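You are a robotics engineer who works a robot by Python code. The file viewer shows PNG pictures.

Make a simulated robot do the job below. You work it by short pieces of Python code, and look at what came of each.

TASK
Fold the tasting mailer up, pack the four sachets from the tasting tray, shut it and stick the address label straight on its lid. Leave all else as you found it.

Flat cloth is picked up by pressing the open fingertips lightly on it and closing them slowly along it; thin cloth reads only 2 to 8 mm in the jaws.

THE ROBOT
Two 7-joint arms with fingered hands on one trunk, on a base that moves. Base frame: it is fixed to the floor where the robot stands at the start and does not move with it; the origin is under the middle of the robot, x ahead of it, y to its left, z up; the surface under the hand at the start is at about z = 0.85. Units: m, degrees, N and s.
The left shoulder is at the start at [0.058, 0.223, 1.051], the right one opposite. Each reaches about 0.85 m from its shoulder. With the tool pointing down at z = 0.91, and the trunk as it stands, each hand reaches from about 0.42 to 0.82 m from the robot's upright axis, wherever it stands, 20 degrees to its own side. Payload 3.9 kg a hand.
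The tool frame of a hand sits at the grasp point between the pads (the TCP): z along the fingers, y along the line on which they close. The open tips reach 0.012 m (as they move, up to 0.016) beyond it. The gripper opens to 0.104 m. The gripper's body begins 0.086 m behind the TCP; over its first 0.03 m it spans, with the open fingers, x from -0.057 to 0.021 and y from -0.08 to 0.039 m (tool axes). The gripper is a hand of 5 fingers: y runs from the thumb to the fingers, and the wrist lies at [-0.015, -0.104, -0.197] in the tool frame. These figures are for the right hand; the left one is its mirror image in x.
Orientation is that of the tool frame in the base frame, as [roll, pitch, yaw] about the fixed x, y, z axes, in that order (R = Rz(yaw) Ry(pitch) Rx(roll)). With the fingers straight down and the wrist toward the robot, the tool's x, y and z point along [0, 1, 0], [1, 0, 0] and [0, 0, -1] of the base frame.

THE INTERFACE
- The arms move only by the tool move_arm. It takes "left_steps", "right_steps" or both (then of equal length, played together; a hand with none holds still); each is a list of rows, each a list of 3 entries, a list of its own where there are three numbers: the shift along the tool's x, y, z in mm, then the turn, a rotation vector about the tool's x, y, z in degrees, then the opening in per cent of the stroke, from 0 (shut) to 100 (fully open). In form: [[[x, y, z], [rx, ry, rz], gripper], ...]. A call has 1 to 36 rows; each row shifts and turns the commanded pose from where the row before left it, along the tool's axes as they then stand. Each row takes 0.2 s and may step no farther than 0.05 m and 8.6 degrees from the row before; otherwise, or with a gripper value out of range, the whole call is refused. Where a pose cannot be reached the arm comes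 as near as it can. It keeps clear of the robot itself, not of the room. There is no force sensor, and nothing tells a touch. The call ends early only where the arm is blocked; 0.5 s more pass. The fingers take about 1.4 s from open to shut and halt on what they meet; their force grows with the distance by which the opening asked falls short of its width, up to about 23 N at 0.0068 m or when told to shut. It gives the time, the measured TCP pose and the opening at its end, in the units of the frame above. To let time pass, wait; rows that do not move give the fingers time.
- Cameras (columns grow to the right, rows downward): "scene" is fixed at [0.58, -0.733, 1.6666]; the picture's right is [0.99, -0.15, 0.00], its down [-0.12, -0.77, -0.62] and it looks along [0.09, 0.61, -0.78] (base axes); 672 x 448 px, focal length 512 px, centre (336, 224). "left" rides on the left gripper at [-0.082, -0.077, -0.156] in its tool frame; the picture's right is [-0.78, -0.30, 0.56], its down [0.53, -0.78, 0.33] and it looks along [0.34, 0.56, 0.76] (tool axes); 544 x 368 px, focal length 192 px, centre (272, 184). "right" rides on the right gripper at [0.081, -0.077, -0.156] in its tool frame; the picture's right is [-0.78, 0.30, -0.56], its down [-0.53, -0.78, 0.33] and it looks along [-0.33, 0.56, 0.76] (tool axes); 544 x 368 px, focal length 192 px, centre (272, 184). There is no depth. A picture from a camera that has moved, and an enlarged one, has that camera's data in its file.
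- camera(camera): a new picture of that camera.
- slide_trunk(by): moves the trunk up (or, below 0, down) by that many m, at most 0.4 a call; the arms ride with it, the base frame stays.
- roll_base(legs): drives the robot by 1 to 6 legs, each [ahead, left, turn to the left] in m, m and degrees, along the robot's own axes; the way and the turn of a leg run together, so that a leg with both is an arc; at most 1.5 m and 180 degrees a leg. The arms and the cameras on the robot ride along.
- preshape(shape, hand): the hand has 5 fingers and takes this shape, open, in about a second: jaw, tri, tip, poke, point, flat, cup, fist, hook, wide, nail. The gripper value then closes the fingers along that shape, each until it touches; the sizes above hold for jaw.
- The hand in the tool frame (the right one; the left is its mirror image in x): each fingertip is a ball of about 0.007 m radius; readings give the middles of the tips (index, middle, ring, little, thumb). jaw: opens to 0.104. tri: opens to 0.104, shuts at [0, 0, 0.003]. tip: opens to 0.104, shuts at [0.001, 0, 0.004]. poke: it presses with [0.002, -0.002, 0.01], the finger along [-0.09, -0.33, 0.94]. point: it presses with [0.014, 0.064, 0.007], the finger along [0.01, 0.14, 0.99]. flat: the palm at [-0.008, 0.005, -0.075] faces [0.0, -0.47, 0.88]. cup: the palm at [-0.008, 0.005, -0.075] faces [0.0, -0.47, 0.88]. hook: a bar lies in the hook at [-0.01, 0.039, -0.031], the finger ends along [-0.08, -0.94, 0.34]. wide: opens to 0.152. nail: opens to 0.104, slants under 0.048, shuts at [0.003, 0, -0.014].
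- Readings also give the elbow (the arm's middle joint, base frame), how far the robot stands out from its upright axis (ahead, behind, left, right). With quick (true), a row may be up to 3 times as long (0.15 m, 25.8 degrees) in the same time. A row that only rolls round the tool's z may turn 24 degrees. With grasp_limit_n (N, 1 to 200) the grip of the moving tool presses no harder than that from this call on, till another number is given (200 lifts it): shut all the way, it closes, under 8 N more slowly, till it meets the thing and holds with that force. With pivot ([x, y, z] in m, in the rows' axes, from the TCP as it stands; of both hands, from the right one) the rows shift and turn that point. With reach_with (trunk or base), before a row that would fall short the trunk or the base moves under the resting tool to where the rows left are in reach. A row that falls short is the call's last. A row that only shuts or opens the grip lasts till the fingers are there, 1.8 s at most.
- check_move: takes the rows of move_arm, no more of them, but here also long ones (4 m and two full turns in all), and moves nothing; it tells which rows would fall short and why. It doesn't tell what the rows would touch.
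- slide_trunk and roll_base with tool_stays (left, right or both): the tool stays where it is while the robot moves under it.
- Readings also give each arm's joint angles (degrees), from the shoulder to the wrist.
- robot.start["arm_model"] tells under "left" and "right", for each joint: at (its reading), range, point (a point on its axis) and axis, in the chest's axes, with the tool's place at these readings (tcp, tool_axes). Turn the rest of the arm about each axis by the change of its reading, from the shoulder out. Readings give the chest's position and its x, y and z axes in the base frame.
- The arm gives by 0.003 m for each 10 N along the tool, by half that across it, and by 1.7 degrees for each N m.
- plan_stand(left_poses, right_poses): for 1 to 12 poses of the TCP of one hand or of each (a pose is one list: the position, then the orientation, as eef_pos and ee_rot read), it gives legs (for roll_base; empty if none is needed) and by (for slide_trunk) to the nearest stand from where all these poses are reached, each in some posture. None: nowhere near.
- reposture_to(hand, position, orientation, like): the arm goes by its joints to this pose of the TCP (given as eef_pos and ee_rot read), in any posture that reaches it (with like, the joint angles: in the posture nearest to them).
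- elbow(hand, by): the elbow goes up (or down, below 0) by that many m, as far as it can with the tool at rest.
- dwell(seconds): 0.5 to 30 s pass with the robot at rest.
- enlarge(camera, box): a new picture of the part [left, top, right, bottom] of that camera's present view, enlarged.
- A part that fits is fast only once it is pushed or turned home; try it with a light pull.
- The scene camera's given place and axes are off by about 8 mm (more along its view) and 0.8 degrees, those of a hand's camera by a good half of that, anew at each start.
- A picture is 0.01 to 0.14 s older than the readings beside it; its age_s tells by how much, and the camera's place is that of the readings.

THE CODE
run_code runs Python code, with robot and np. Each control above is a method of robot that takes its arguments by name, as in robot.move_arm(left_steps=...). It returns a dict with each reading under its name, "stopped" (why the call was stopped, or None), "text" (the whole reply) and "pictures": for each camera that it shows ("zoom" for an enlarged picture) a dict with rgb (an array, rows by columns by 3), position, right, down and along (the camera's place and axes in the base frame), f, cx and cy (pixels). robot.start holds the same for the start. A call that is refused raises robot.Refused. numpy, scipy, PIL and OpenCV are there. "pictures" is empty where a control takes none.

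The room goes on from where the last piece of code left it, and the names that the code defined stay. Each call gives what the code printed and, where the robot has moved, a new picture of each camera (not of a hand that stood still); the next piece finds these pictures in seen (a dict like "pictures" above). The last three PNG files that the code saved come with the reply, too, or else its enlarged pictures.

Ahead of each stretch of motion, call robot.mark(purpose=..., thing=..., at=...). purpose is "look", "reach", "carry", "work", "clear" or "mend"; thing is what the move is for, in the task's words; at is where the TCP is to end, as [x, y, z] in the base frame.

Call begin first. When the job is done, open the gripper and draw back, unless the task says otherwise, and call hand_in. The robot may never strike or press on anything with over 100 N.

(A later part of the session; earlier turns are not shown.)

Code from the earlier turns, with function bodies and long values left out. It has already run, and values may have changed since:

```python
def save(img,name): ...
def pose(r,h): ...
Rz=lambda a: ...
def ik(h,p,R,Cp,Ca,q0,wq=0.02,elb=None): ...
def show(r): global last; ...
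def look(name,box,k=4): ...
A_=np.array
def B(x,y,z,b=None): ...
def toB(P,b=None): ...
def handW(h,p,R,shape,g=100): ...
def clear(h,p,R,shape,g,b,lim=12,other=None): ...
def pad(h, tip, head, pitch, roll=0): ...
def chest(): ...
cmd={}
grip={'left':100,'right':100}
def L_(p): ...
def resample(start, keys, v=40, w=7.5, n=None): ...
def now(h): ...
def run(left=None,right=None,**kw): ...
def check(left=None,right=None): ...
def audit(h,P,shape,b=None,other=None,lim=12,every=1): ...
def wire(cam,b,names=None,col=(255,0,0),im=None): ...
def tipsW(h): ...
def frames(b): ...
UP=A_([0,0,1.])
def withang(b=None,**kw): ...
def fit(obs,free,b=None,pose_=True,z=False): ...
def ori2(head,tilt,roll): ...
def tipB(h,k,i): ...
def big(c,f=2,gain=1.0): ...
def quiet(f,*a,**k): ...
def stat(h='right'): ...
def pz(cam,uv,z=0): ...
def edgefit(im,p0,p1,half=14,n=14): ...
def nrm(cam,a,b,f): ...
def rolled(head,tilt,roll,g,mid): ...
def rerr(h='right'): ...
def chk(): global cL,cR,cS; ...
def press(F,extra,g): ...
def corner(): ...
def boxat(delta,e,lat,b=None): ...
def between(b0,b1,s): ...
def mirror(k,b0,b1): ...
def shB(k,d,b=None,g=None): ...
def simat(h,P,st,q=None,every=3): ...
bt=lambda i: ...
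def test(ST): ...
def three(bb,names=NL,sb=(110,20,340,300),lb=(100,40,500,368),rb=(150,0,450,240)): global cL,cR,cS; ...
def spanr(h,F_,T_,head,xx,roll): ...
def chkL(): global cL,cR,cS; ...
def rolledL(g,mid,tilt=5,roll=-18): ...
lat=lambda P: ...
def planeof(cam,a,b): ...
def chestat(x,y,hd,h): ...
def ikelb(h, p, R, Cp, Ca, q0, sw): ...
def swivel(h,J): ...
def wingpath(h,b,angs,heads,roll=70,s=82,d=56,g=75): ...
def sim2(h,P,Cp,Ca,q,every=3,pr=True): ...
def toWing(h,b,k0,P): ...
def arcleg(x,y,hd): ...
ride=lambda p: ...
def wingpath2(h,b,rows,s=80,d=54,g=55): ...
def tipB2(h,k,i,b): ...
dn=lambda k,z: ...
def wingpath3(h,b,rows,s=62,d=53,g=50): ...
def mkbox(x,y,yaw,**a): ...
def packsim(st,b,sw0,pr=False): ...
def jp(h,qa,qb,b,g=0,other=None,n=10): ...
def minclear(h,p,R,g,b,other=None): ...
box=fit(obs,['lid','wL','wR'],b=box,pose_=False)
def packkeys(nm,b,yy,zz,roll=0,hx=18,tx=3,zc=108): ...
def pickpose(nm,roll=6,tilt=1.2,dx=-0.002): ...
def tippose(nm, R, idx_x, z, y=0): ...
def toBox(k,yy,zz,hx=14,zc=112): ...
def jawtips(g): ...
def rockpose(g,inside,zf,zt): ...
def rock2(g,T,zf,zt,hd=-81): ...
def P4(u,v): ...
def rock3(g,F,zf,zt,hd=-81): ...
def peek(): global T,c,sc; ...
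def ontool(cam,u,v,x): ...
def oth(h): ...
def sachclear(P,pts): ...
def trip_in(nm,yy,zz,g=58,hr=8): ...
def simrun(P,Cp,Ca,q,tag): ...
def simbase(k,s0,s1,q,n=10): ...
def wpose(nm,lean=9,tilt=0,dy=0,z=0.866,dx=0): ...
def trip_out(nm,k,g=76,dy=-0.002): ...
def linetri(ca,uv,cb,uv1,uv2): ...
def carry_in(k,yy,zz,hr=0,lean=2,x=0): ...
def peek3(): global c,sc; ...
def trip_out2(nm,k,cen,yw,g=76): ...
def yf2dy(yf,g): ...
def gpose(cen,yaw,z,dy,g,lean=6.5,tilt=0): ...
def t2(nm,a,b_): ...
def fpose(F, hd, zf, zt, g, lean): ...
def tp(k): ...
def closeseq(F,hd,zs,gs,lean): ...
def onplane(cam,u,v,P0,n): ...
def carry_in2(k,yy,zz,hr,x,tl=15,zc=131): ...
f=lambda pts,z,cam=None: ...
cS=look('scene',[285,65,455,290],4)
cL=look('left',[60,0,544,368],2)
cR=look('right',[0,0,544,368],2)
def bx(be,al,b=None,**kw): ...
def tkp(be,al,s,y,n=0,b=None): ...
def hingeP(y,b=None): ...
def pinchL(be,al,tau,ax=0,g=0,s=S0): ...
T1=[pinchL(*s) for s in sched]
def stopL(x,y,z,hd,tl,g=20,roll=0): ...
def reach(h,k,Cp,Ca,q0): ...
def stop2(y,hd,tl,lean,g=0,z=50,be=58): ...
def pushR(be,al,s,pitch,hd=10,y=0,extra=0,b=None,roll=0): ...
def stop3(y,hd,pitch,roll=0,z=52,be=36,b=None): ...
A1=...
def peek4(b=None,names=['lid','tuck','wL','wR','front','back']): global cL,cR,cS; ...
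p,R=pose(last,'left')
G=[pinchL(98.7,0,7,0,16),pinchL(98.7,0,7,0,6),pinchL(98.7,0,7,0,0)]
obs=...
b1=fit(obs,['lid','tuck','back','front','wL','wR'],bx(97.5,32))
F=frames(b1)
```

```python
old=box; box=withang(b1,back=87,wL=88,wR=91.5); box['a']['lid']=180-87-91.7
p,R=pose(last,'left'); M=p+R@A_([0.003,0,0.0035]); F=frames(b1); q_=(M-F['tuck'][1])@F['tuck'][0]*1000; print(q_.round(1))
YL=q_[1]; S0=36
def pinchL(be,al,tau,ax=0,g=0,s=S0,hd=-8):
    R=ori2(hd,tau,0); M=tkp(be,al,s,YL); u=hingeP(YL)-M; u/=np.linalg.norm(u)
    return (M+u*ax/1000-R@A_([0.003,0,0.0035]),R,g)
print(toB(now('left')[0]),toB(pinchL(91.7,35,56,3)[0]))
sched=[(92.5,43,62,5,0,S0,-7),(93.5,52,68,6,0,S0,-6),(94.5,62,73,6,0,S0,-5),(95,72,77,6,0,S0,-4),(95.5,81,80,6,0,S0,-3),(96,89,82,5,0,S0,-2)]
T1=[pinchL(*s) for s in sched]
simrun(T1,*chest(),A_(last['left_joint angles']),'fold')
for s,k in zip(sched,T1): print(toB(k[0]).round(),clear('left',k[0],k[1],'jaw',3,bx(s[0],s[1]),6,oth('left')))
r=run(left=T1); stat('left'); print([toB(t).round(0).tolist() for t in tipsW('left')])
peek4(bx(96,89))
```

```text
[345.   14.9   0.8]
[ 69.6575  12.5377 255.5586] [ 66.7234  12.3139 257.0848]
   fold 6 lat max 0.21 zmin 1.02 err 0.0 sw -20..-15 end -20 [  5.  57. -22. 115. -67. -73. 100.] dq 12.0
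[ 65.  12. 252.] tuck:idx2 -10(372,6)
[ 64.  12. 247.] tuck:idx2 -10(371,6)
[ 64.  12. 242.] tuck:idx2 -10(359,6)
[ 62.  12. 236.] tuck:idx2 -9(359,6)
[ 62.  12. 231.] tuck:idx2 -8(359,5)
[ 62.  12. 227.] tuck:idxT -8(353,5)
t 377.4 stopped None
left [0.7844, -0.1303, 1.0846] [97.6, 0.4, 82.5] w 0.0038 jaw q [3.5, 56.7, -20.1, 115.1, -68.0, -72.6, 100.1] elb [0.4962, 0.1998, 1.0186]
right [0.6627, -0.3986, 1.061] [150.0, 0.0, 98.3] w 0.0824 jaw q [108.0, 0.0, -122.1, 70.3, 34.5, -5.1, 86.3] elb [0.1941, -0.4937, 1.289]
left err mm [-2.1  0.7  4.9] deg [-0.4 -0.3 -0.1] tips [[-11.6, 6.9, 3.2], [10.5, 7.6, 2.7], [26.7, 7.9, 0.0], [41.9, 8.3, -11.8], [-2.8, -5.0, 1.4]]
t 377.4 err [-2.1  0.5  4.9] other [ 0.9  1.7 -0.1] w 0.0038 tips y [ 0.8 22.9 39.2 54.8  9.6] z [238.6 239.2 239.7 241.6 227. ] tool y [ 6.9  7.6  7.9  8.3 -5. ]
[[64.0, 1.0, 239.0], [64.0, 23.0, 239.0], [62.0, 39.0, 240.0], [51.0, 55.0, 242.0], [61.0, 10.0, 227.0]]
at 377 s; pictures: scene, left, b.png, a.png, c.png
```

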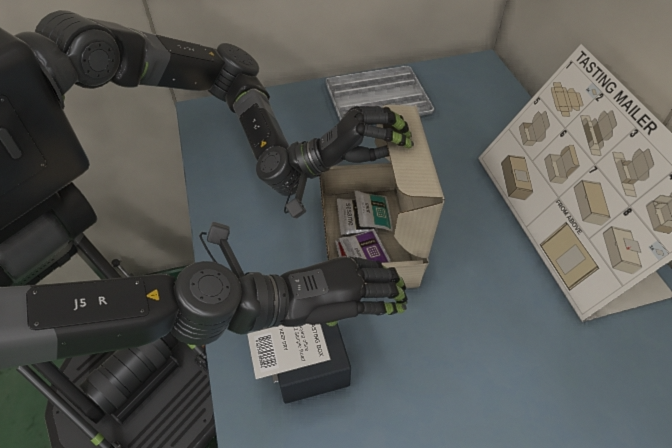

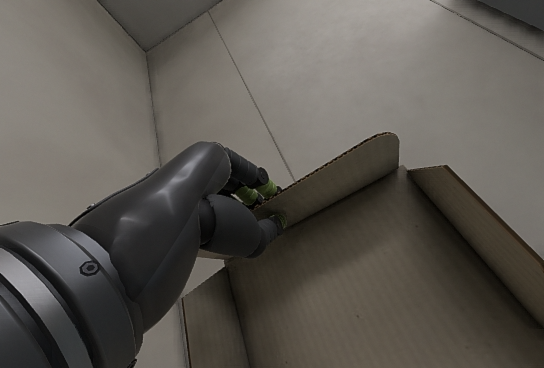

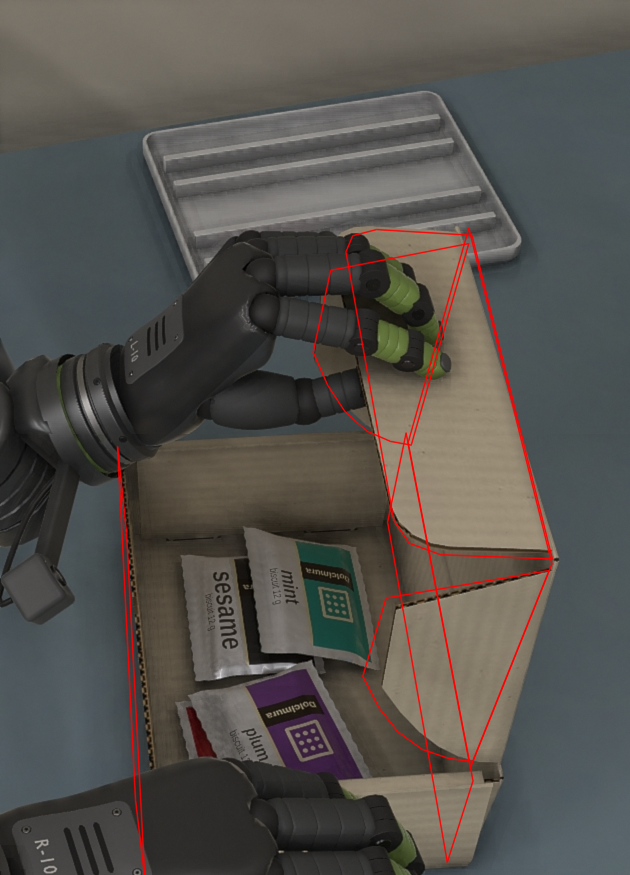

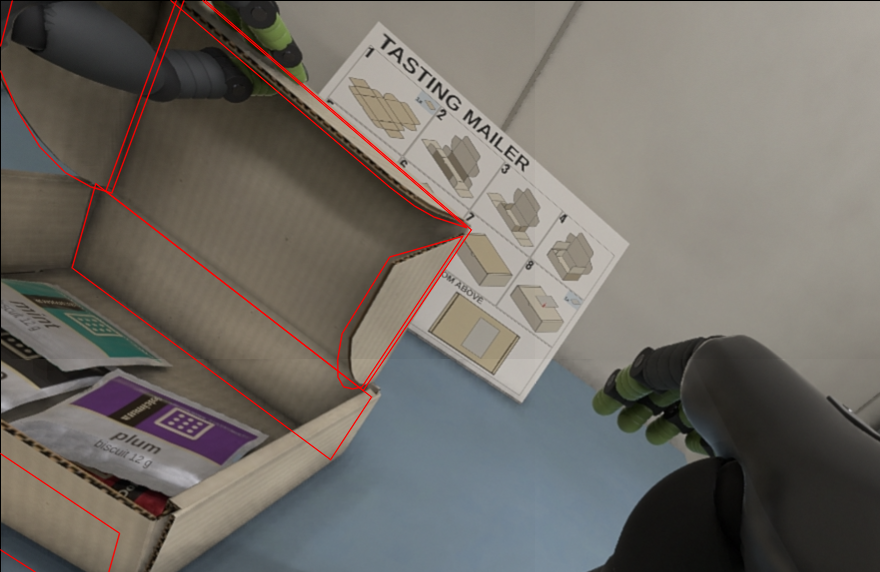

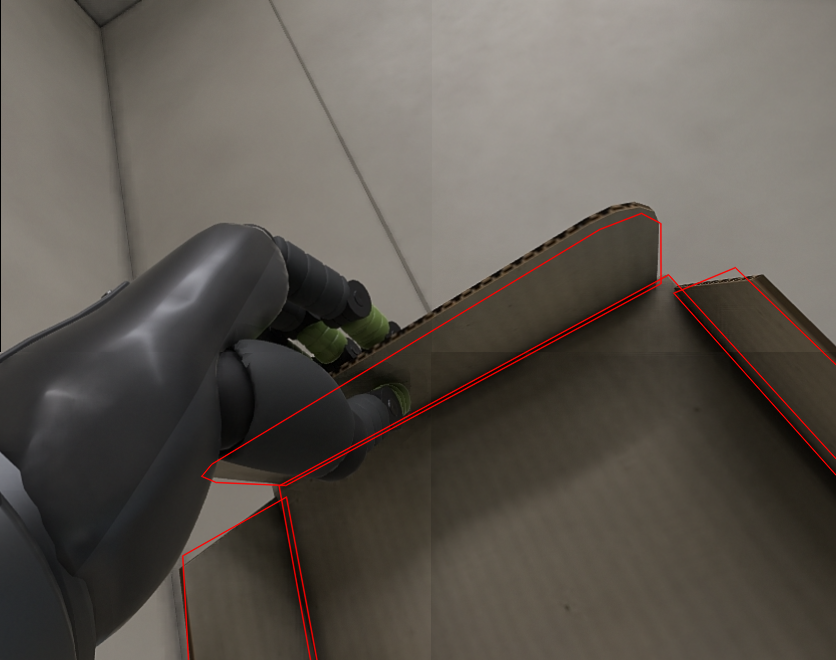

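```python
obs=[(cS,'lid',(310.5,-113),(557,559)),(cS,'wR',(280,-179),(396,607)),(cS,'wR',(223.5,-179),(383,688)),(cS,'back',(157,-121),(503,764)),(cS,'front',(-155.5,121),(118,455)),(cS,'back',(81,-121),(472,864)),(cS,'lid',(310.5,113),(458,228)),
(cR,'lid',(310.5,-113),(468,228)),(cR,'wR',(280,-179),(390,262)),(cR,'wR',(223.5,-179),(349,338)),(cR,'back',(157,-121),(381,391)),(cR,'front',(-155.5,-121),(166,521)),
(cL,'tuck',(373,-103),(640,204)),(cL,'tuck',(310.5,-109),(657,283)),(cL,'wR',(280,-179),(763,276)),(cL,'wL',(280,179),(181,569))]
b1=fit(obs,['lid','tuck','back','front','wL','wR'],bx(96,89))
save(wire(cS,b1,['lid','tuck','wL','wR','front','back']),'b.png'); save(wire(cL,b1,['lid','tuck','wL','wR','front','back']),'c.png')
F=frames(b1); print([((t-F['tuck'][1])@F['tuck'][0]*1000).round(0).tolist() for t in tipsW('left')])
```

```text
c [ 0.7311 -0.1403  0.8525] yaw -2.9 {'front': 87.0, 'back': 86.2, 'lid': 2.4, 'wR': 90.0, 'eBR': 90.7, 'sR': 90.0, 'eFR': 90.0, 'tR': 80.0, 'iR': 101.0, 'eBL': 92.0, 'eFL': 88.0, 'sL': 90.0, 'tL': 80.0, 'iL': 101.0, 'wL': 90.9, 'tuck': 81.9} tip None res [-1.  1. -1.  3. -2. -0. -1. 13.  4.  0.  0. -5. -5. -2.  3. -0.  5.  5.  4.  3.  1. -1. -2.  2. -2.  2. -1.  2. -4.  4. -1. -1.]
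[[346.0, 1.0, -5.0], [345.0, 23.0, -6.0], [346.0, 39.0, -6.0], [357.0, 55.0, -6.0], [346.0, 10.0, 7.0]]
at 377 s; pictures: b.png, c.png
```

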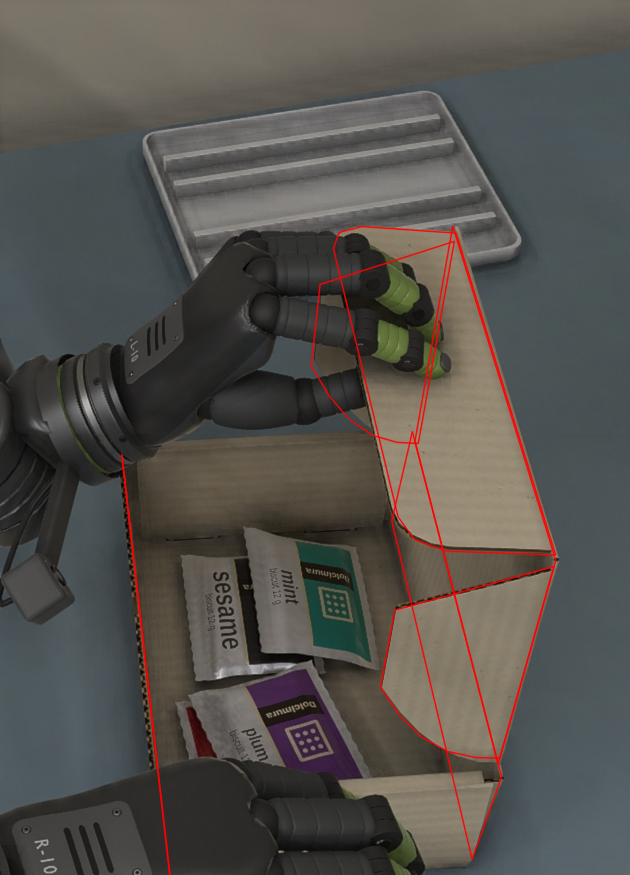

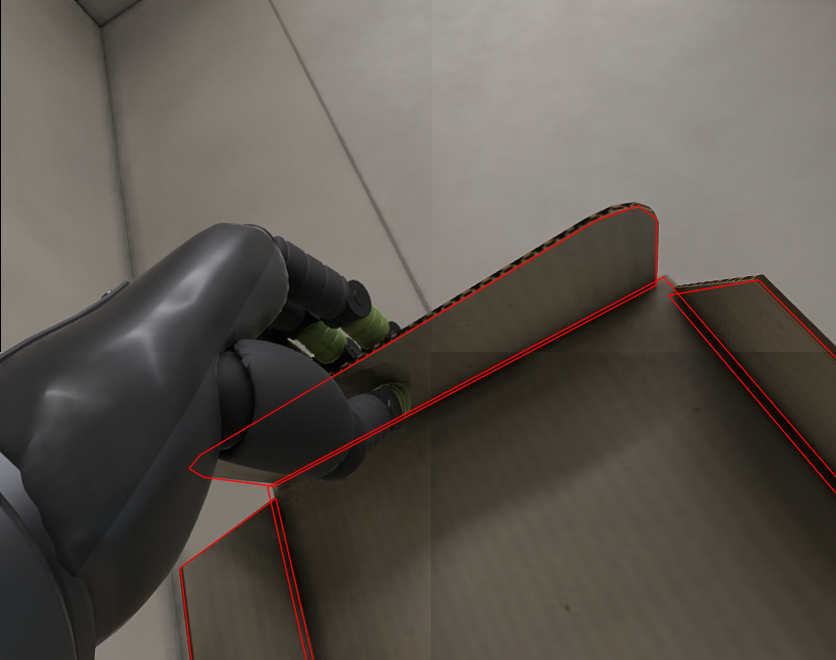

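```python
box=withang(b1,wL=90,wR=91)
p,R=pose(last,'left'); M=p+R@A_([0.003,0,0.0035]); F=frames(b1); q_=(M-F['tuck'][1])@F['tuck'][0]*1000; print(q_.round(1)); YL=q_[1]; S0=35
k=now('left'); k0=pinchL(91.4,82,82,5,0,35,-4.6); print(toB(k[0]),toB(k0[0]))
T1=[pinchL(92.3,90,84,5,0,35,-4),pinchL(93,97,85,5,0,35,-4)]
d0=k[0]-k0[0]; T1=[(t[0]+d0,t[1],0) for t in T1]
pe,Re,_=T1[-1]; XB=Rz(box['yaw'])[:,0]; YB=Rz(box['yaw'])[:,1]
W=[(pe+UP*0.005,Re,22),(pe+UP*0.012-XB*0.005,Re,45),(pe+UP*0.018-XB*0.025,ori2(-4,80,0),58),(pe+UP*0.026-XB*0.058,ori2(-5,73,0),58)]
kW=pad('left',B(55,240,165),box['yaw']-8,45)+(100,)
W2=resample(W[-1],[(B(-15,70,270),ori2(-9,55,0),70),(B(0,170,245),ori2(-10,25,0),90),kW],42,8.3)
audit('left',W[2:]+W2,'jaw',bx(93,68),oth('left'),lim=10); print(clear('left',kW[0],kW[1],'flat',100,bx(93,68),30))
simrun(T1+W+W2,*chest(),A_(last['left_joint angles']),'away')
ok='every row' in check(left=T1+W+W2)['text']
```

```text
[344.1  15.4   2. ]
[ 54.8602  12.1415 227.1682] [ 52.5739  12.7128 229.2773]
0 tuck:idxT 8(375,5)

   away 16 lat max 0.30 zmin 1.01 err 11.7 sw -36..-14 end -34 [-39.  52.  67. 124.  57. -92.  28.] dq 23.0
left hand would fall short: row 9 (row 9: joint 4 at its end (1 is at the shoulder); short by 0.017 m and 5.0 degrees; another posture of the arm reaches the last pose; with reach_with the robot looks for a place from which the rows are in reach)
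left fingertips at the last pose, as now bent (base frame): [[0.694, 0.093, 0.998], [0.699, 0.115, 0.999], [0.702, 0.13, 1.002], [0.705, 0.145, 1.014], [0.684, 0.104, 1.002]]
at 377 s; pictures: scene
```

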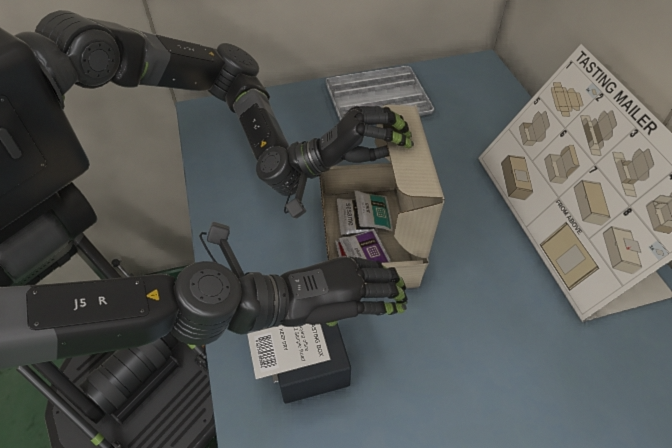

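```python
W=[(pe+UP*0.005,Re,22),(pe+UP*0.012-XB*0.005,Re,45),(pe+UP*0.018-XB*0.024,ori2(-4,79,0),58),(pe+UP*0.030-XB*0.046,ori2(-4,71,0),58)]
kW=pad('left',B(160,-15,300),box['yaw'],62,0)+(100,); print(toB(kW[0]))
W2=resample(W[-1],[(B(2,10,285),ori2(-4,55,0),62),(B(25,5,330),ori2(-3,32,0),70),(B(75,-8,360),ori2(-1,5,0),85),kW],42,8.3)
audit('left',W[2:]+W2,'jaw',bx(93,68),oth('left'),lim=10); print(clear('left',kW[0],kW[1],'flat',100,bx(93,68),40))
q=simrun(T1+W+W2,*chest(),A_(last['left_joint angles']),'away')
kS=stop3(-40,0,80,8); print(kS[1:]); simrun(resample(kW,[dn(kS[0],-60),kS[0]]),*chest(),q,'stop')
ok='every row' in check(left=T1+W+W2)['text']
```

```text
[ 53.3902 -26.1    318.477 ]
0 tuck:idxT 8(374,5)

   away 17 lat max 0.20 zmin 1.01 err 0.0 sw -49..-22 end -28 [  96.   53.  -60.   70.   64. -113.   50.] dq 16.0
('idx2', array([ 97., -60.,  76.]), (np.str_('thT'), 13), {'idx': 0, 'mid': 9, 'ring': 12, 'lit': 12})
   stop 6 lat max 0.04 zmin 1.14 err 0.0 sw -26..-17 end -17 [ 72.  53. -62.  68.  74. -99.  47.] dq 4.0
every row is in reach
left fingertips at the last pose, as now bent (base frame): [[0.787, -0.18, 1.164], [0.789, -0.159, 1.164], [0.791, -0.143, 1.167], [0.796, -0.128, 1.179], [0.777, -0.171, 1.171]]
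at 377 s; pictures: scene
```

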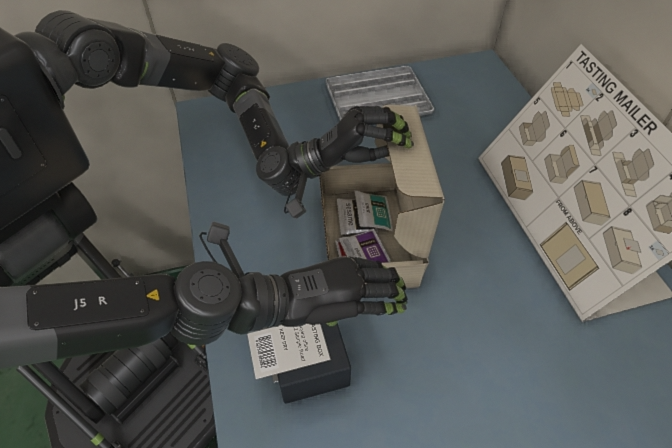

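```python
kW=pad('left',B(172,-12,325),box['yaw'],50,0)+(100,); print(toB(kW[0]))
W2=resample(W[-1],[(B(2,10,285),ori2(-4,55,0),62),(B(22,3,325),ori2(-3,32,0),70),(B(50,-12,335),ori2(-1,8,0),85),kW],42,8.3)
audit('left',W[2:]+W2,'jaw',bx(93,68),oth('left'),lim=10); print(clear('left',kW[0],kW[1],'flat',100,bx(93,68),40))
q=simrun(T1+W+W2,*chest(),A_(last['left_joint angles']),'away')
r=run(left=T1); stat('left'); cL=look('left',[100,40,480,340],2.2); save(wire(cL,bx(93,97),['lid','tuck','wL','wR']),'c.png')
robot.mark(purpose='clear',thing='tuck flap of the mailer',at=L_(W[-1][0]))
r=run(left=W); stat('left'); cS=look('scene',[285,40,465,290],3.5); save(wire(cS,bx(93,70),['lid','tuck','wL','wR','front','back']),'b.png')
cR=look('right',[0,0,400,260],2.2); save(wire(cR,bx(93,70),['lid','tuck','wL','wR','front','back']),'a.png')
```

```text
[ 63.8782 -23.1    320.9078]
0 tuck:idxT 8(374,5)

   away 16 lat max 0.20 zmin 1.01 err 0.0 sw -47..-22 end -35 [  86.   53.  -46.   81.   50. -113.   50.] dq 16.0
t 378.2 stopped None
left [0.7876, -0.1322, 1.0765] [94.5, 0.0, 83.1] w 0.0042 jaw q [4.5, 54.7, -21.9, 110.9, -74.0, -72.9, 103.4] elb [0.491, 0.1941, 1.006]
right [0.6627, -0.3994, 1.0609] [150.0, -0.1, 98.2] w 0.0824 jaw q [108.0, 0.0, -122.2, 70.3, 34.5, -5.1, 86.4] elb [0.1994, -0.4934, 1.2846]
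left err mm [-2.7 -1.   5.3] deg [-0.1 -0.5  0. ] tips [[-4.7, 6.9, 2.7], [10.5, 7.6, 2.7], [27.9, 8.1, 1.5], [41.8, 6.7, -13.0], [0.4, -4.9, 0.9]]
t 378.2 err [-2.6 -1.1  5.3] other [ 1.   0.9 -0.2] w 0.0042 tips y [ 6.1 21.2 38.7 53.5 11.3] z [230.7 231.4 232.  231.7 219. ] tool y [ 6.9  7.6  8.1  6.7 -4.9]
t 379.5 stopped None
left [0.7435, -0.1293, 1.1001] [109.1, 0.0, 83.6] w 0.0436 jaw q [2.5, 58.1, -16.5, 130.2, -50.1, -79.0, 82.9] elb [0.4963, 0.2065, 1.03]
right [0.663, -0.3997, 1.0608] [150.0, -0.2, 98.3] w 0.0824 jaw q [107.6, 0.1, -122.0, 70.3, 34.3, -5.2, 86.2] elb [0.1983, -0.4919, 1.2869]
left err mm [-0.9 -0.4 -1.1] deg [0.  0.1 0.5] tips [[-5.3, 33.2, 3.7], [11.0, 31.4, 4.2], [27.6, 32.0, -0.4], [42.9, 35.5, -12.0], [0.3, -32.9, 3.7]]
t 379.5 err [-0.8 -0.5 -1.1] other [ 1.3  0.6 -0.3] w 0.0436 tips y [ 5.5 21.8 38.6 54.4 12.4] z [277.8 275.9 278.  285.1 215.3] tool y [ 33.2  31.4  32.   35.5 -32.9]
at 380 s; pictures: scene, left, c.png, b.png, a.png
```

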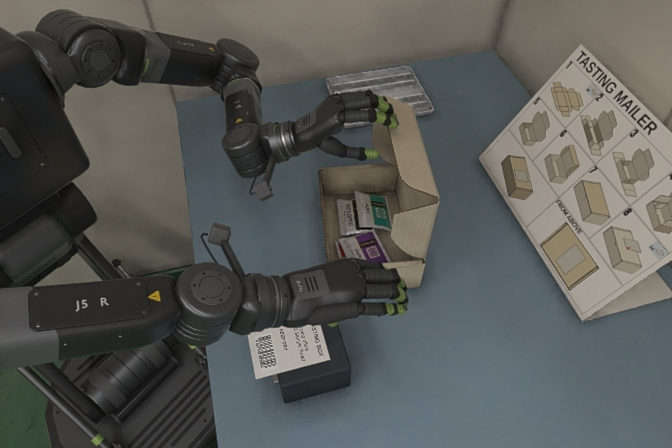

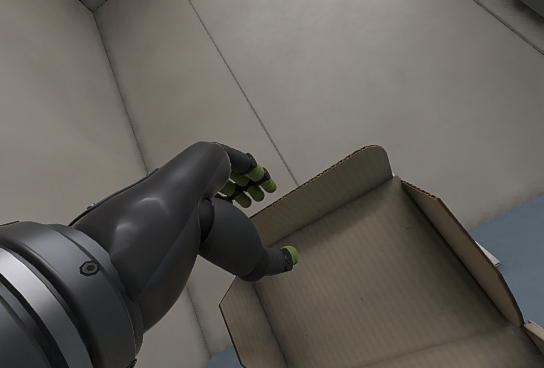

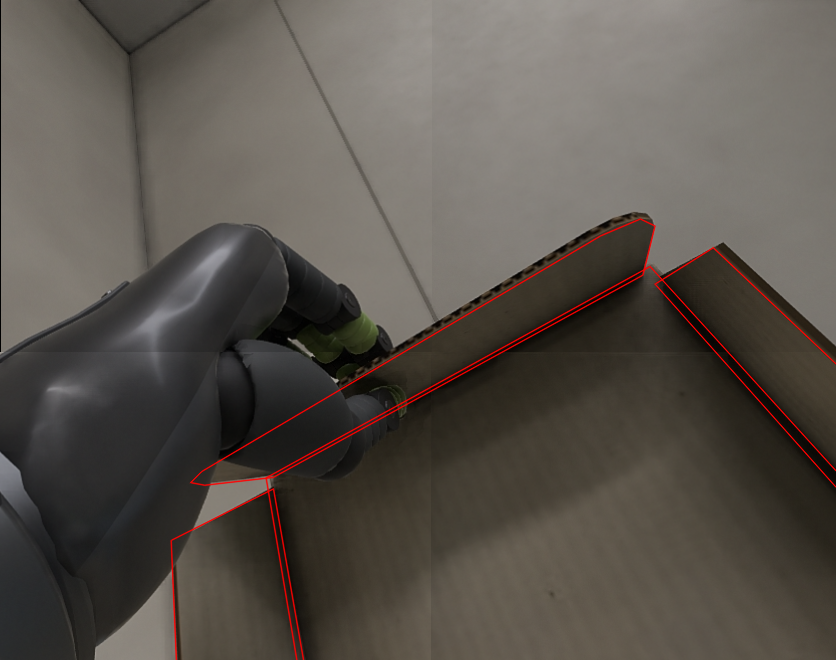

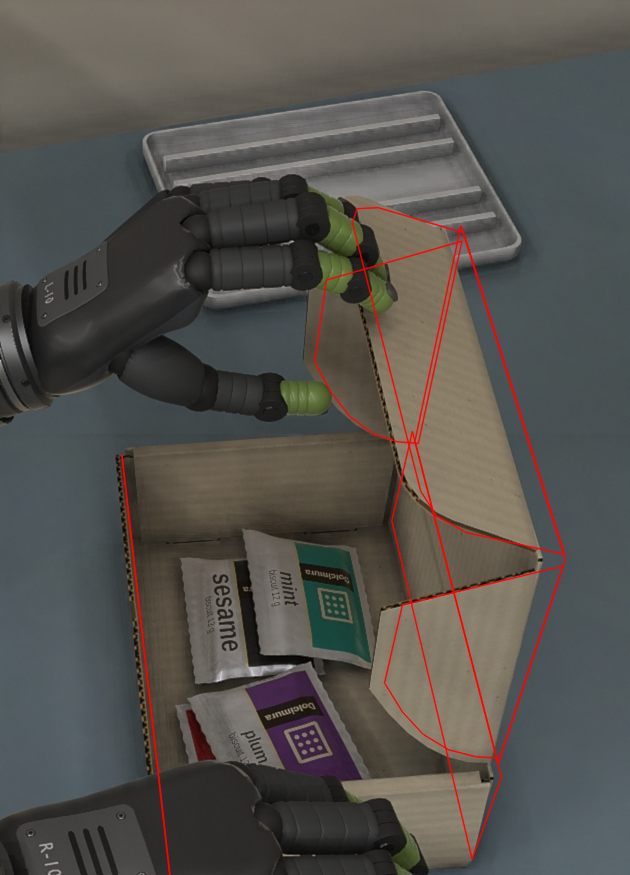

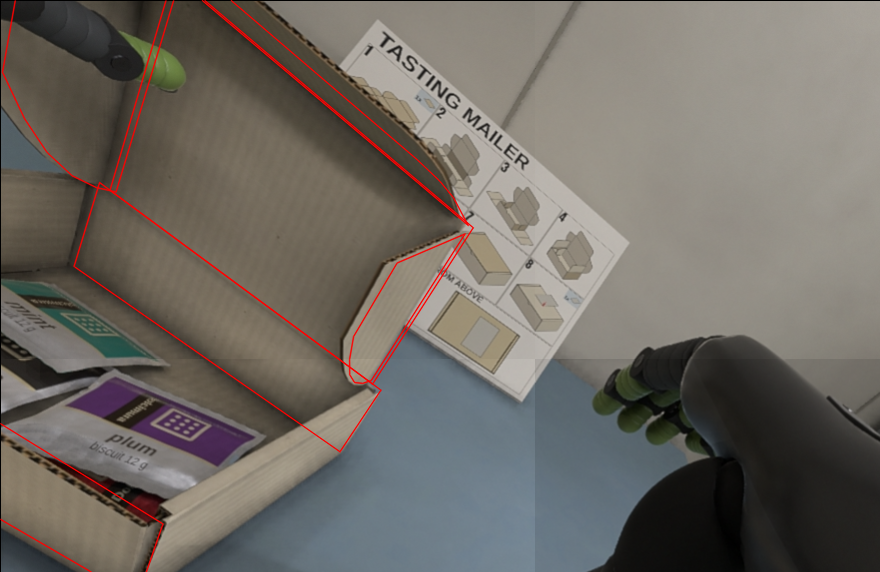

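```python
cL=look('left',[100,40,544,368],2)
obs=[(cS,'lid',(310.5,-113),(541,560)),(cS,'wR',(280,-179),(381,608)),(cS,'wR',(223.5,-179),(370,689)),(cS,'back',(157,-121),(494,766)),(cS,'front',(-155.5,121),(118,455)),(cS,'back',(81,-121),(470,864)),(cS,'wL',(223.5,179),(303,361)),
(cR,'lid',(310.5,-113),(463,226)),(cR,'wR',(280,-179),(382,264)),(cR,'wR',(223.5,-179),(342,340)),(cR,'back',(157,-121),(377,391)),(cR,'front',(-155.5,-121),(161,521)),
(cL,'tuck',(373,-103),((378-100)*2,(145-40)*2)),(cL,'tuck',(310.5,-109),((392-100)*2,(177-40)*2)),(cL,'wR',(280,-179),((440-100)*2,(199-40)*2)),(cL,'wL',(280,179),((219-100)*2,(306-40)*2))]
b1=fit(obs,['lid','tuck','back','front','wL','wR'],bx(89,60))
save(wire(cS,b1,['lid','tuck','wL','wR','front','back']),'b.png'); save(wire(cL,b1,['lid','tuck','wL','wR','front','back']),'c.png')
print(clear('left',*pose(last,'left'),'jaw',58,b1,15)); audit('left',W2,'jaw',b1,oth('left'),lim=14)
```

```text
c [ 0.7299 -0.1394  0.8525] yaw -2.8 {'front': 87.6, 'back': 88.7, 'lid': 0.6, 'wR': 90.2, 'eBR': 90.7, 'sR': 90.0, 'eFR': 90.0, 'tR': 80.0, 'iR': 101.0, 'eBL': 92.0, 'eFL': 88.0, 'sL': 90.0, 'tL': 80.0, 'iL': 101.0, 'wL': 88.9, 'tuck': 60.1} tip None res [ 0. -1. -0.  2. -1. -1. -2. 10.  3. -1. -0. -6. -3.  2.  3.  1.  4.  4.  2.  2. -0.  0. -1.  2. -3.  3.  3.  5. -4.  5. -1.  1.]
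tuck:idxT 8(386,3)
at 380 s; pictures: b.png, c.png
```

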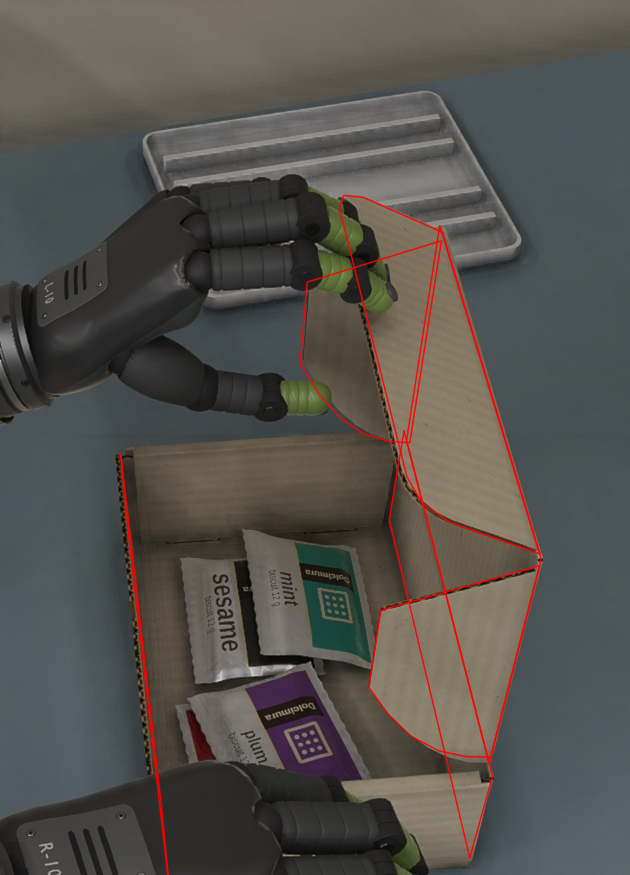

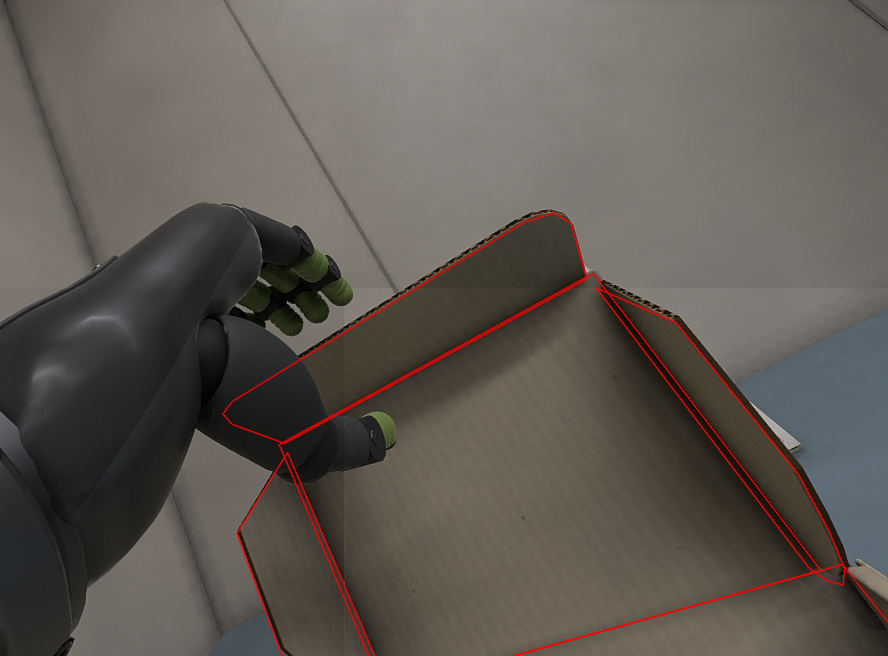

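```python
box=withang(b1,wL=89,wR=90.5); Cp,Ca=chest()
T2s=[(90.7,60,46,34),(87,66,46,32),(80,69,46,29),(70,71,46,26),(58,71,46,22),(46,70,45,18),(36,69,44,15),(33,82,43,12),(29,95,42,10),(26,100,42,10),(19,98,42,9)]
for hd,y in[(25,-20),(32,-25)]:
    print(hd,y); qr=A_(last['right_joint angles'])
    for k in resample(now('right'),[pushR(*T2s[0],hd,y)],40,8): qr,e,J=ik('right',k[0],k[1],Cp,Ca,qr)
    for s in T2s:
        k=pushR(*s,hd,y); qr,e,J=ik('right',k[0],k[1],Cp,Ca,qr)
        print(s,qr.round(),round(e,1),'d %.3f'%np.linalg.norm(J[5]-J[1]),'wrist',J[5].round(2),'elb',J[3].round(2),clear('right',k[0],k[1],'flat',100,bx(s[0],s[1]),6))
```

```text
25 -20
(90.7, 60, 46, 34) [ 112.  -21. -113.   53.  -46.   32.  170.] 40.5 d 0.582 wrist [ 0.55 -0.29  1.26] elb [ 0.26 -0.38  1.3 ] tuck:idxT -0(374,-5)
(87, 66, 46, 32) [ 116.  -21. -119.   58.  -39.   25.  170.] 30.8 d 0.569 wrist [ 0.54 -0.29  1.25] elb [ 0.26 -0.38  1.32] tuck:idxT 0(376,-5)
(80, 69, 46, 29) [ 121.  -21. -125.   68.  -32.   14.  170.] 21.1 d 0.545 wrist [ 0.51 -0.28  1.23] elb [ 0.25 -0.37  1.34] tuck:idxT 0(377,-5)
(70, 71, 46, 26) [ 124.  -21. -130.   79.  -28.    1.  170.] 15.5 d 0.513 wrist [ 0.48 -0.27  1.19] elb [ 0.24 -0.37  1.36] tuck:idxT 0(377,-5)
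(58, 71, 46, 22) [ 122.  -21. -131.   88.   -2.  -14.  143.] 0.0 d 0.481 wrist [ 0.44 -0.26  1.15] elb [ 0.25 -0.37  1.35] tuck:midT -0(356,-20)
(46, 70, 45, 18) [ 115.  -18. -131.   94.   -8.  -25.  142.] 0.0 d 0.460 wrist [ 0.42 -0.26  1.1 ] elb [ 0.25 -0.4   1.32] tuck:midT 0(355,-20)
(36, 69, 44, 15) [ 108.  -17. -133.   95.  -14.  -32.  141.] 0.0 d 0.454 wrist [ 0.4  -0.26  1.06] elb [ 0.26 -0.41  1.28] tuck:midT 0(355,-20)
(33, 82, 43, 12) [ 102.  -17. -134.   93.  -20.  -35.  141.] 0.0 d 0.464 wrist [ 0.4  -0.26  1.03] elb [ 0.26 -0.42  1.25] tuck:midT 0(354,-20)
(29, 95, 42, 10) [  97.  -17. -135.   89.  -24.  -36.  142.] 0.0 d 0.477 wrist [ 0.4  -0.26  1.01] elb [ 0.26 -0.42  1.22] tuck:midT 0(352,-20)
(26, 100, 42, 10) [  95.  -17. -135.   88.  -26.  -36.  142.] 0.0 d 0.483 wrist [ 0.4  -0.26  1.  ] elb [ 0.26 -0.42  1.21] tuck:midT 0(352,-20)
(19, 98, 42, 9) [  91.  -17. -136.   86.  -29.  -37.  142.] 0.0 d 0.490 wrist [ 0.4  -0.26  0.97] elb [ 0.26 -0.42  1.19] front:ringT 4(-166,-44) | tuck:midT -0(353,-20)
32 -25
(90.7, 60, 46, 34) [100. -21. -93.  47. -72.  44. 170.] 22.9 d 0.593 wrist [ 0.56 -0.3   1.26] elb [ 0.27 -0.39  1.25] tuck:idxT -0(376,-13)
(87, 66, 46, 32) [102. -21. -99.  49. -66.  40. 170.] 5.9 d 0.590 wrist [ 0.56 -0.29  1.25] elb [ 0.27 -0.39  1.26] tuck:idxT -0(377,-13)
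(80, 69, 46, 29) [ 111.  -19. -115.   61.  -49.   24.  170.] 0.0 d 0.563 wrist [ 0.53 -0.29  1.23] elb [ 0.26 -0.4   1.3 ] tuck:idxT 0(378,-13)
(70, 71, 46, 26) [ 116.  -17. -124.   74.  -42.    9.  170.] 0.0 d 0.528 wrist [ 0.49 -0.29  1.19] elb [ 0.25 -0.4   1.33] tuck:idxT 0(379,-13)
(58, 71, 46, 22) [ 118.  -17. -130.   84.  -39.   -6.  170.] 0.0 d 0.495 wrist [ 0.46 -0.29  1.15] elb [ 0.24 -0.4   1.33] tuck:midT -0(356,-25)
(46, 70, 45, 18) [ 115.  -17. -135.   90.  -37.  -19.  167.] 0.0 d 0.474 wrist [ 0.43 -0.29  1.1 ] elb [ 0.25 -0.4   1.32] tuck:ringT -0(354,-49)
(36, 69, 44, 15) [ 111.  -18. -138.   92.  -38.  -27.  164.] 0.0 d 0.467 wrist [ 0.41 -0.29  1.06] elb [ 0.25 -0.41  1.3 ] tuck:ringT 0(353,-49)
(33, 82, 43, 12) [ 106.  -18. -140.   89.  -41.  -31.  163.] 0.0 d 0.476 wrist [ 0.41 -0.3   1.03] elb [ 0.26 -0.41  1.27] tuck:ringT -0(353,-49)
(29, 95, 42, 10) [ 101.  -18. -141.   86.  -44.  -33.  163.] 0.0 d 0.489 wrist [ 0.41 -0.3   1.01] elb [ 0.26 -0.42  1.24] tuck:ringT 0(353,-49)
(26, 100, 42, 10) [  99.  -18. -141.   84.  -45.  -33.  163.] 0.0 d 0.494 wrist [ 0.41 -0.3   1.  ] elb [ 0.26 -0.42  1.23] tuck:ringT 0(353,-49)
(19, 98, 42, 9) [  95.  -18. -143.   82.  -47.  -35.  163.] 0.0 d 0.501 wrist [ 0.41 -0.3   0.97] elb [ 0.26 -0.42  1.21] front:litT 3(-165,-82) | tuck:ringT -0(353,-49)
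at 380 s; pictures: none, as the robot has not moved
```

```python
def best(h,k,Cp,Ca,q0,sws=(-40,-20,0,20,40,60)):
    o=[]
    for sw in sws:
        q,e,J,d=ikelb(h,k[0],k[1],Cp,Ca,q0,sw); o.append((round(e,1),sw,q.round().tolist(),round(d,3)))
    return o
q0r=A_([98,-10,-92,70,60,-45,40.])
for hd,y,pt in[(25,-25,30),(32,-35,30),(32,-35,15)]:
    k=pushR(90.7,62,48,pt,hd,y); print(hd,y,pt)
    for o in best('right',k,Cp,Ca,q0r,(-20,0,20,40)): print('   ',o)
for st_ in[(0.112,-0.111,-33,1.2),(0.112,-0.111,-28,1.2)]:
    C2,A2=chestat(*st_); print(st_)
    for nm,k in[('start',pushR(90.7,62,48,32,18,-15)),('entry',pushR(26,100,42,10,18,-15))]: print('  R',nm,best('right',k,C2,A2,q0r,(0,25)))
    print('  L stop',best('left',stop3(-25,0,78,-8)[0],C2,A2,A_([72,53,-62,68,74,-99,47.]),(-10,)),'wait',best('left',kW,C2,A2,A_([72,53,-62,68,74,-99,47.]),(-10,)))
```

```text
25 -25 30
    (np.float64(14.1), -20, [88.0, -21.0, -76.0, 55.0, 72.0, -51.0, 9.0], np.float64(0.592))
    (np.float64(9.4), 0, [96.0, -21.0, -87.0, 53.0, 86.0, -44.0, 10.0], np.float64(0.592))
    (np.float64(11.3), 20, [104.0, -21.0, -99.0, 54.0, 100.0, -36.0, 9.0], np.float64(0.592))
    (np.float64(19.5), 40, [110.0, -21.0, -109.0, 57.0, 113.0, -29.0, 8.0], np.float64(0.592))
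32 -35 30
    (np.float64(12.3), -20, [89.0, -21.0, -75.0, 48.0, 84.0, -50.0, -9.0], np.float64(0.605))
    (np.float64(8.4), 0, [96.0, -21.0, -87.0, 46.0, 100.0, -44.0, -11.0], np.float64(0.605))
    (np.float64(10.2), 20, [103.0, -21.0, -101.0, 47.0, 118.0, -37.0, -13.0], np.float64(0.605))
    (np.float64(17.6), 40, [109.0, -21.0, -112.0, 50.0, 135.0, -31.0, -17.0], np.float64(0.605))
32 -35 15
    (np.float64(0.0), -20, [81.0, -18.0, -75.0, 52.0, 83.0, -34.0, -13.0], np.float64(0.585))
    (np.float64(0.0), 0, [90.0, -17.0, -91.0, 52.0, 101.0, -25.0, -14.0], np.float64(0.585))
    (np.float64(0.0), 20, [98.0, -19.0, -106.0, 52.0, 129.0, -17.0, -24.0], np.float64(0.585))
    (np.float64(4.9), 40, [105.0, -21.0, -118.0, 53.0, 162.0, -13.0, -44.0], np.float64(0.585))
(0.112, -0.111, -33, 1.2)
  R start [(np.float64(0.0), 0, [96.0, -11.0, -86.0, 63.0, 70.0, -54.0, 33.0], np.float64(0.56)), (np.float64(0.0), 25, [109.0, -13.0, -105.0, 63.0, 88.0, -40.0, 36.0], np.float64(0.56))]
  R entry [(np.float64(0.0), 0, [73.0, 5.0, -109.0, 97.0, -8.0, -48.0, 94.0], np.float64(0.448)), (np.float64(0.0), 25, [88.0, -4.0, -126.0, 97.0, -9.0, -51.0, 119.0], np.float64(0.448))]
  L stop [(np.float64(0.0), -10, [82.0, 36.0, -77.0, 58.0, 80.0, -91.0, 59.0], np.float64(0.572))] wait [(np.float64(0.0), -10, [106.0, 39.0, -81.0, 65.0, 69.0, -95.0, 52.0], np.float64(0.554))]
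(0.112, -0.111, -28, 1.2)
  R start [(np.float64(0.0), 0, [96.0, -5.0, -86.0, 68.0, 67.0, -55.0, 38.0], np.float64(0.544)), (np.float64(0.0), 25, [110.0, -6.0, -106.0, 68.0, 84.0, -41.0, 43.0], np.float64(0.544))]
  R entry [(np.float64(0.0), 0, [72.0, 9.0, -108.0, 100.0, -9.0, -51.0, 95.0], np.float64(0.435)), (np.float64(0.0), 25, [89.0, 1.0, -127.0, 100.0, -9.0, -54.0, 119.0], np.float64(0.435))]
  L stop [(np.float64(0.0), -10, [84.0, 27.0, -79.0, 49.0, 80.0, -90.0, 54.0], np.float64(0.591))] wait [(np.float64(0.0), -10, [105.0, 30.0, -80.0, 58.0, 68.0, -93.0, 49.0], np.float64(0.572))]
at 380 s; pictures: none, as the robot has not moved
```

```python
W2=resample(now('left'),[(B(2,10,285),ori2(-4,55,0),62),(B(24,3,325),ori2(-3,32,0),70),(B(45,-6,335),ori2(-2,15,0),80)],42,8.3)
audit('left',W2,'jaw',box,oth('left'),lim=12)
robot.mark(purpose='clear',thing='tuck flap of the mailer',at=L_(W2[-1][0]))
r=run(left=W2)
robot.mark(purpose='reach',thing='lid of the mailer',at=L_(pushR(90.7,62,48,32,18,-15)[0]))
r=robot.roll_base(legs=[arcleg(0.110,-0.111,-30)],tool_stays='both'); show(r); print(r['robot x, y, heading'],r['chest position'])
for h in('left','right'):
    p,R=pose(r,h); print(h,((p-cmd[h][0])*1000).round(1)); cmd[h]=(p,cmd[h][1])
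if not r['stopped']:
    for h in('right','left'):
        print(clear(h,*cmd[h],'flat',100,box,30))
        r=robot.preshape(shape='flat',hand=h); grip[h]=100; show(r); print(r[h+'_fingertips'])
```

```text
t 382.0 stopped None
left [0.7732, -0.1484, 1.186] [165.1, 0.0, 85.5] w 0.0825 jaw q [62.8, 52.2, -19.1, 109.1, 25.8, -115.4, 45.3] elb [0.598, 0.0752, 1.1209]
right [0.6633, -0.4001, 1.061] [150.0, -0.2, 98.3] w 0.0824 jaw q [107.9, 0.2, -121.9, 70.6, 34.4, -5.3, 86.3] elb [0.1986, -0.4961, 1.2866]
left err mm [-1.4 -0.8 -1.5] deg [0.  0.1 0.3] tips [[-6.2, 48.9, 3.9], [11.3, 48.1, 3.8], [28.3, 49.5, 0.8], [42.0, 50.2, -15.2], [-0.6, -48.9, 3.3]]
t 384.8 stopped None
left [0.7723, -0.1503, 1.1865] [165.3, -0.1, 85.4] w 0.0825 jaw q [72.6, 31.5, -31.6, 95.8, 20.4, -108.2, 42.5] elb [0.561, 0.0744, 1.1314]
right [0.6608, -0.4011, 1.0615] [149.8, -0.1, 98.2] w 0.0824 jaw q [107.1, 23.8, -118.1, 89.0, 26.5, -18.9, 87.0] elb [0.2153, -0.5617, 1.2791]
[0.1128, -0.1146, -30.0] [0.0956, -0.1003, 1.2057]
left [-2.3 -2.7 -1. ]
right [-0.9 -0.9  0.5]

t 385.7 stopped None
left [0.7723, -0.1503, 1.1865] [165.3, -0.1, 85.4] w 0.0825 jaw q [72.5, 31.6, -31.6, 95.9, 20.4, -108.2, 42.5] elb [0.561, 0.0744, 1.1314]
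right [0.6609, -0.4012, 1.0617] [149.8, -0.1, 98.2] w 0.0963 flat q [107.1, 23.8, -118.1, 89.0, 26.5, -18.9, 87.0] elb [0.2153, -0.5617, 1.2791]
[[0.0106, 0.0925, -0.0194], [-0.0104, 0.1035, -0.016], [-0.0319, 0.0906, -0.017], [-0.0534, 0.0709, -0.0316], [0.0468, 0.0526, -0.0467]]

t 386.6 stopped None
left [0.7724, -0.1502, 1.1866] [165.3, -0.1, 85.4] w 0.0959 flat q [72.6, 31.6, -31.6, 95.9, 20.4, -108.2, 42.5] elb [0.561, 0.0744, 1.1314]
right [0.6609, -0.4013, 1.0616] [149.8, -0.1, 98.2] w 0.0963 flat q [107.1, 23.8, -118.1, 89.0, 26.5, -18.9, 87.0] elb [0.2153, -0.5617, 1.2791]
[[-0.0111, 0.0935, -0.0218], [0.0107, 0.1013, -0.0142], [0.0316, 0.0955, -0.0211], [0.0542, 0.073, -0.0319], [-0.0471, 0.053, -0.0454]]
at 387 s; pictures: scene, right, left
```

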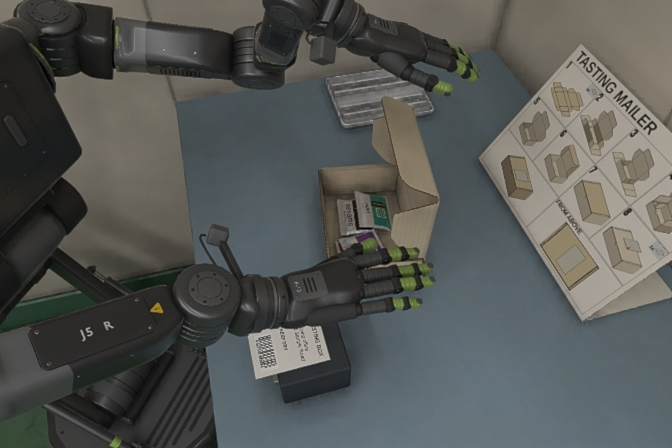

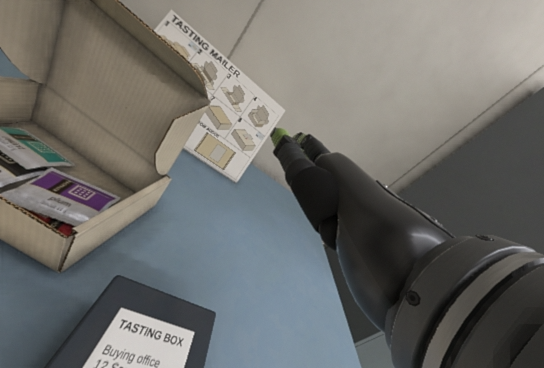

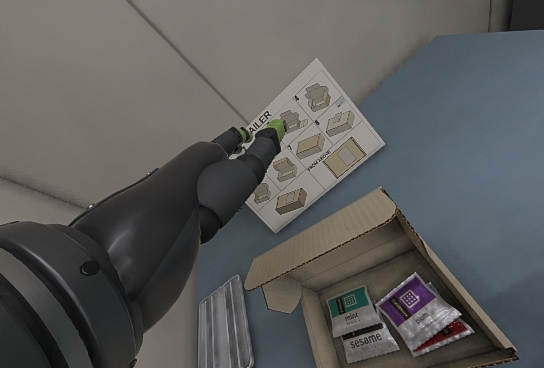

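```python
Cp,Ca=chest(); HD,YR=16,-15
def both(PL,PR,bf=None,lim=10):
    n=max(len(PL),len(PR)); PL=PL+[PL[-1]]*(n-len(PL)); PR=PR+[PR[-1]]*(n-len(PR))
    for i,(a,b_) in enumerate(zip(PL,PR)):
        bb=bf(i) if bf else box
        s1=clear('left',a[0],a[1],last['left_shape'],a[2],bb,lim,handW('right',b_[0],b_[1],last['right_shape'],b_[2])); s2=clear('right',b_[0],b_[1],last['right_shape'],b_[2],bb,lim)
        if s1 or s2: print(i,'L:',s1,'R:',s2)
def simh(h,P,q=None,tag=''):
    q=A_(last[h+'_joint angles']) if q is None else q; E=[];Qs=[q];Js=[]
    for p,R,g in P: q,e,J=ik(h,p,R,*chest(),q); E.append(e); Qs.append(q); Js.append(J[3])
    Qs=A_(Qs); Js=A_(Js); print(h,tag,len(P),'err %.1f'%max(E),'dq %.0f'%np.abs(np.diff(Qs,axis=0)).max(),'J6 %.0f..%.0f'%(Qs[:,5].min(),Qs[:,5].max()),'elb zmin %.2f latmax %.2f'%(Js[:,2].min(),max(lat(j) for j in Js)),q.round()); return q
k0=pushR(90.7,60,47,36,HD,YR); kpre=(k0[0]+UP*0.012-XB*0.002,k0[1],100)
PR=resample(now('right'),[(B(-62,-150,245),ori2(13,20,0),100),(k0[0]+UP*0.03-YB*0.03-XB*0.01,k0[1],100),kpre],40,7)
kW=pad('left',B(165,-15,310),box['yaw'],55,-4)+(100,)
PL=resample(now('left'),[kW],40,7)
both(PL,PR); ql=simh('left',PL); qr=simh('right',PR)
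T2s=[(90.7,62,47,35),(87,66,47,33),(81,69,47,30),(73,71,46.5,27),(64,71,46,24),(55,71,46,21),(46,70,45,18),(39,69,44,16),(35,69,44,15)]
PR2=[pushR(*s,HD,YR,1.5) for s in T2s]
kS=stop3(YR-8,0,78,-8); print(kS[1:]); kS=kS[0]
PL2=resample(kW,[(kS[0]+UP*0.11+XB*0.045,pad('left',B(0,0,0),box['yaw'],70,-7)[1],100),(kS[0]+UP*0.02+XB*0.012,kS[1],100)],n=len(PR2))
both(PL2,PR2,lambda i:bx(*T2s[i][:2])); simh('left',PL2,ql); simh('right',PR2,qr);
```

```text
6 L:  R: tuck:idxT 10(381,3)
left  5 err 0.0 dq 9 J6 -113..-108 elb zmin 1.14 latmax 0.04 [  86.   22.  -33.   60.   32. -113.   41.]
right  7 err 0.0 dq 23 J6 -41..-18 elb zmin 1.31 latmax -0.37 [ 117.  -12. -113.   64.  101.  -40.   37.]
('idx2', array([ 94., -45.,  76.]), (np.str_('mid1'), 12), {'idx': 0, 'mid': 3, 'ring': 1, 'lit': 2})
0 L:  R: tuck:idxT -2(374,3)
1 L:  R: tuck:idxT -1(374,3)
2 L:  R: tuck:idxT -2(375,3)
3 L:  R: tuck:idxT -1(375,3)
4 L:  R: tuck:midT -1(357,-15)
5 L:  R: tuck:midT -1(357,-15)
6 L:  R: tuck:midT -1(355,-15)
7 L:  R: tuck:midT -1(355,-15)
8 L:  R: tuck:midT -2(355,-15)
left  9 err 0.0 dq 3 J6 -113..-109 elb zmin 1.10 latmax -0.01 [  69.   20.  -30.   51.   38. -109.   45.]
right  9 err 0.0 dq 19 J6 -56..-31 elb zmin 1.20 latmax -0.37 [  92.    2. -118.  107.    6.  -56.  106.]
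at 387 s; pictures: none, as the robot has not moved
```

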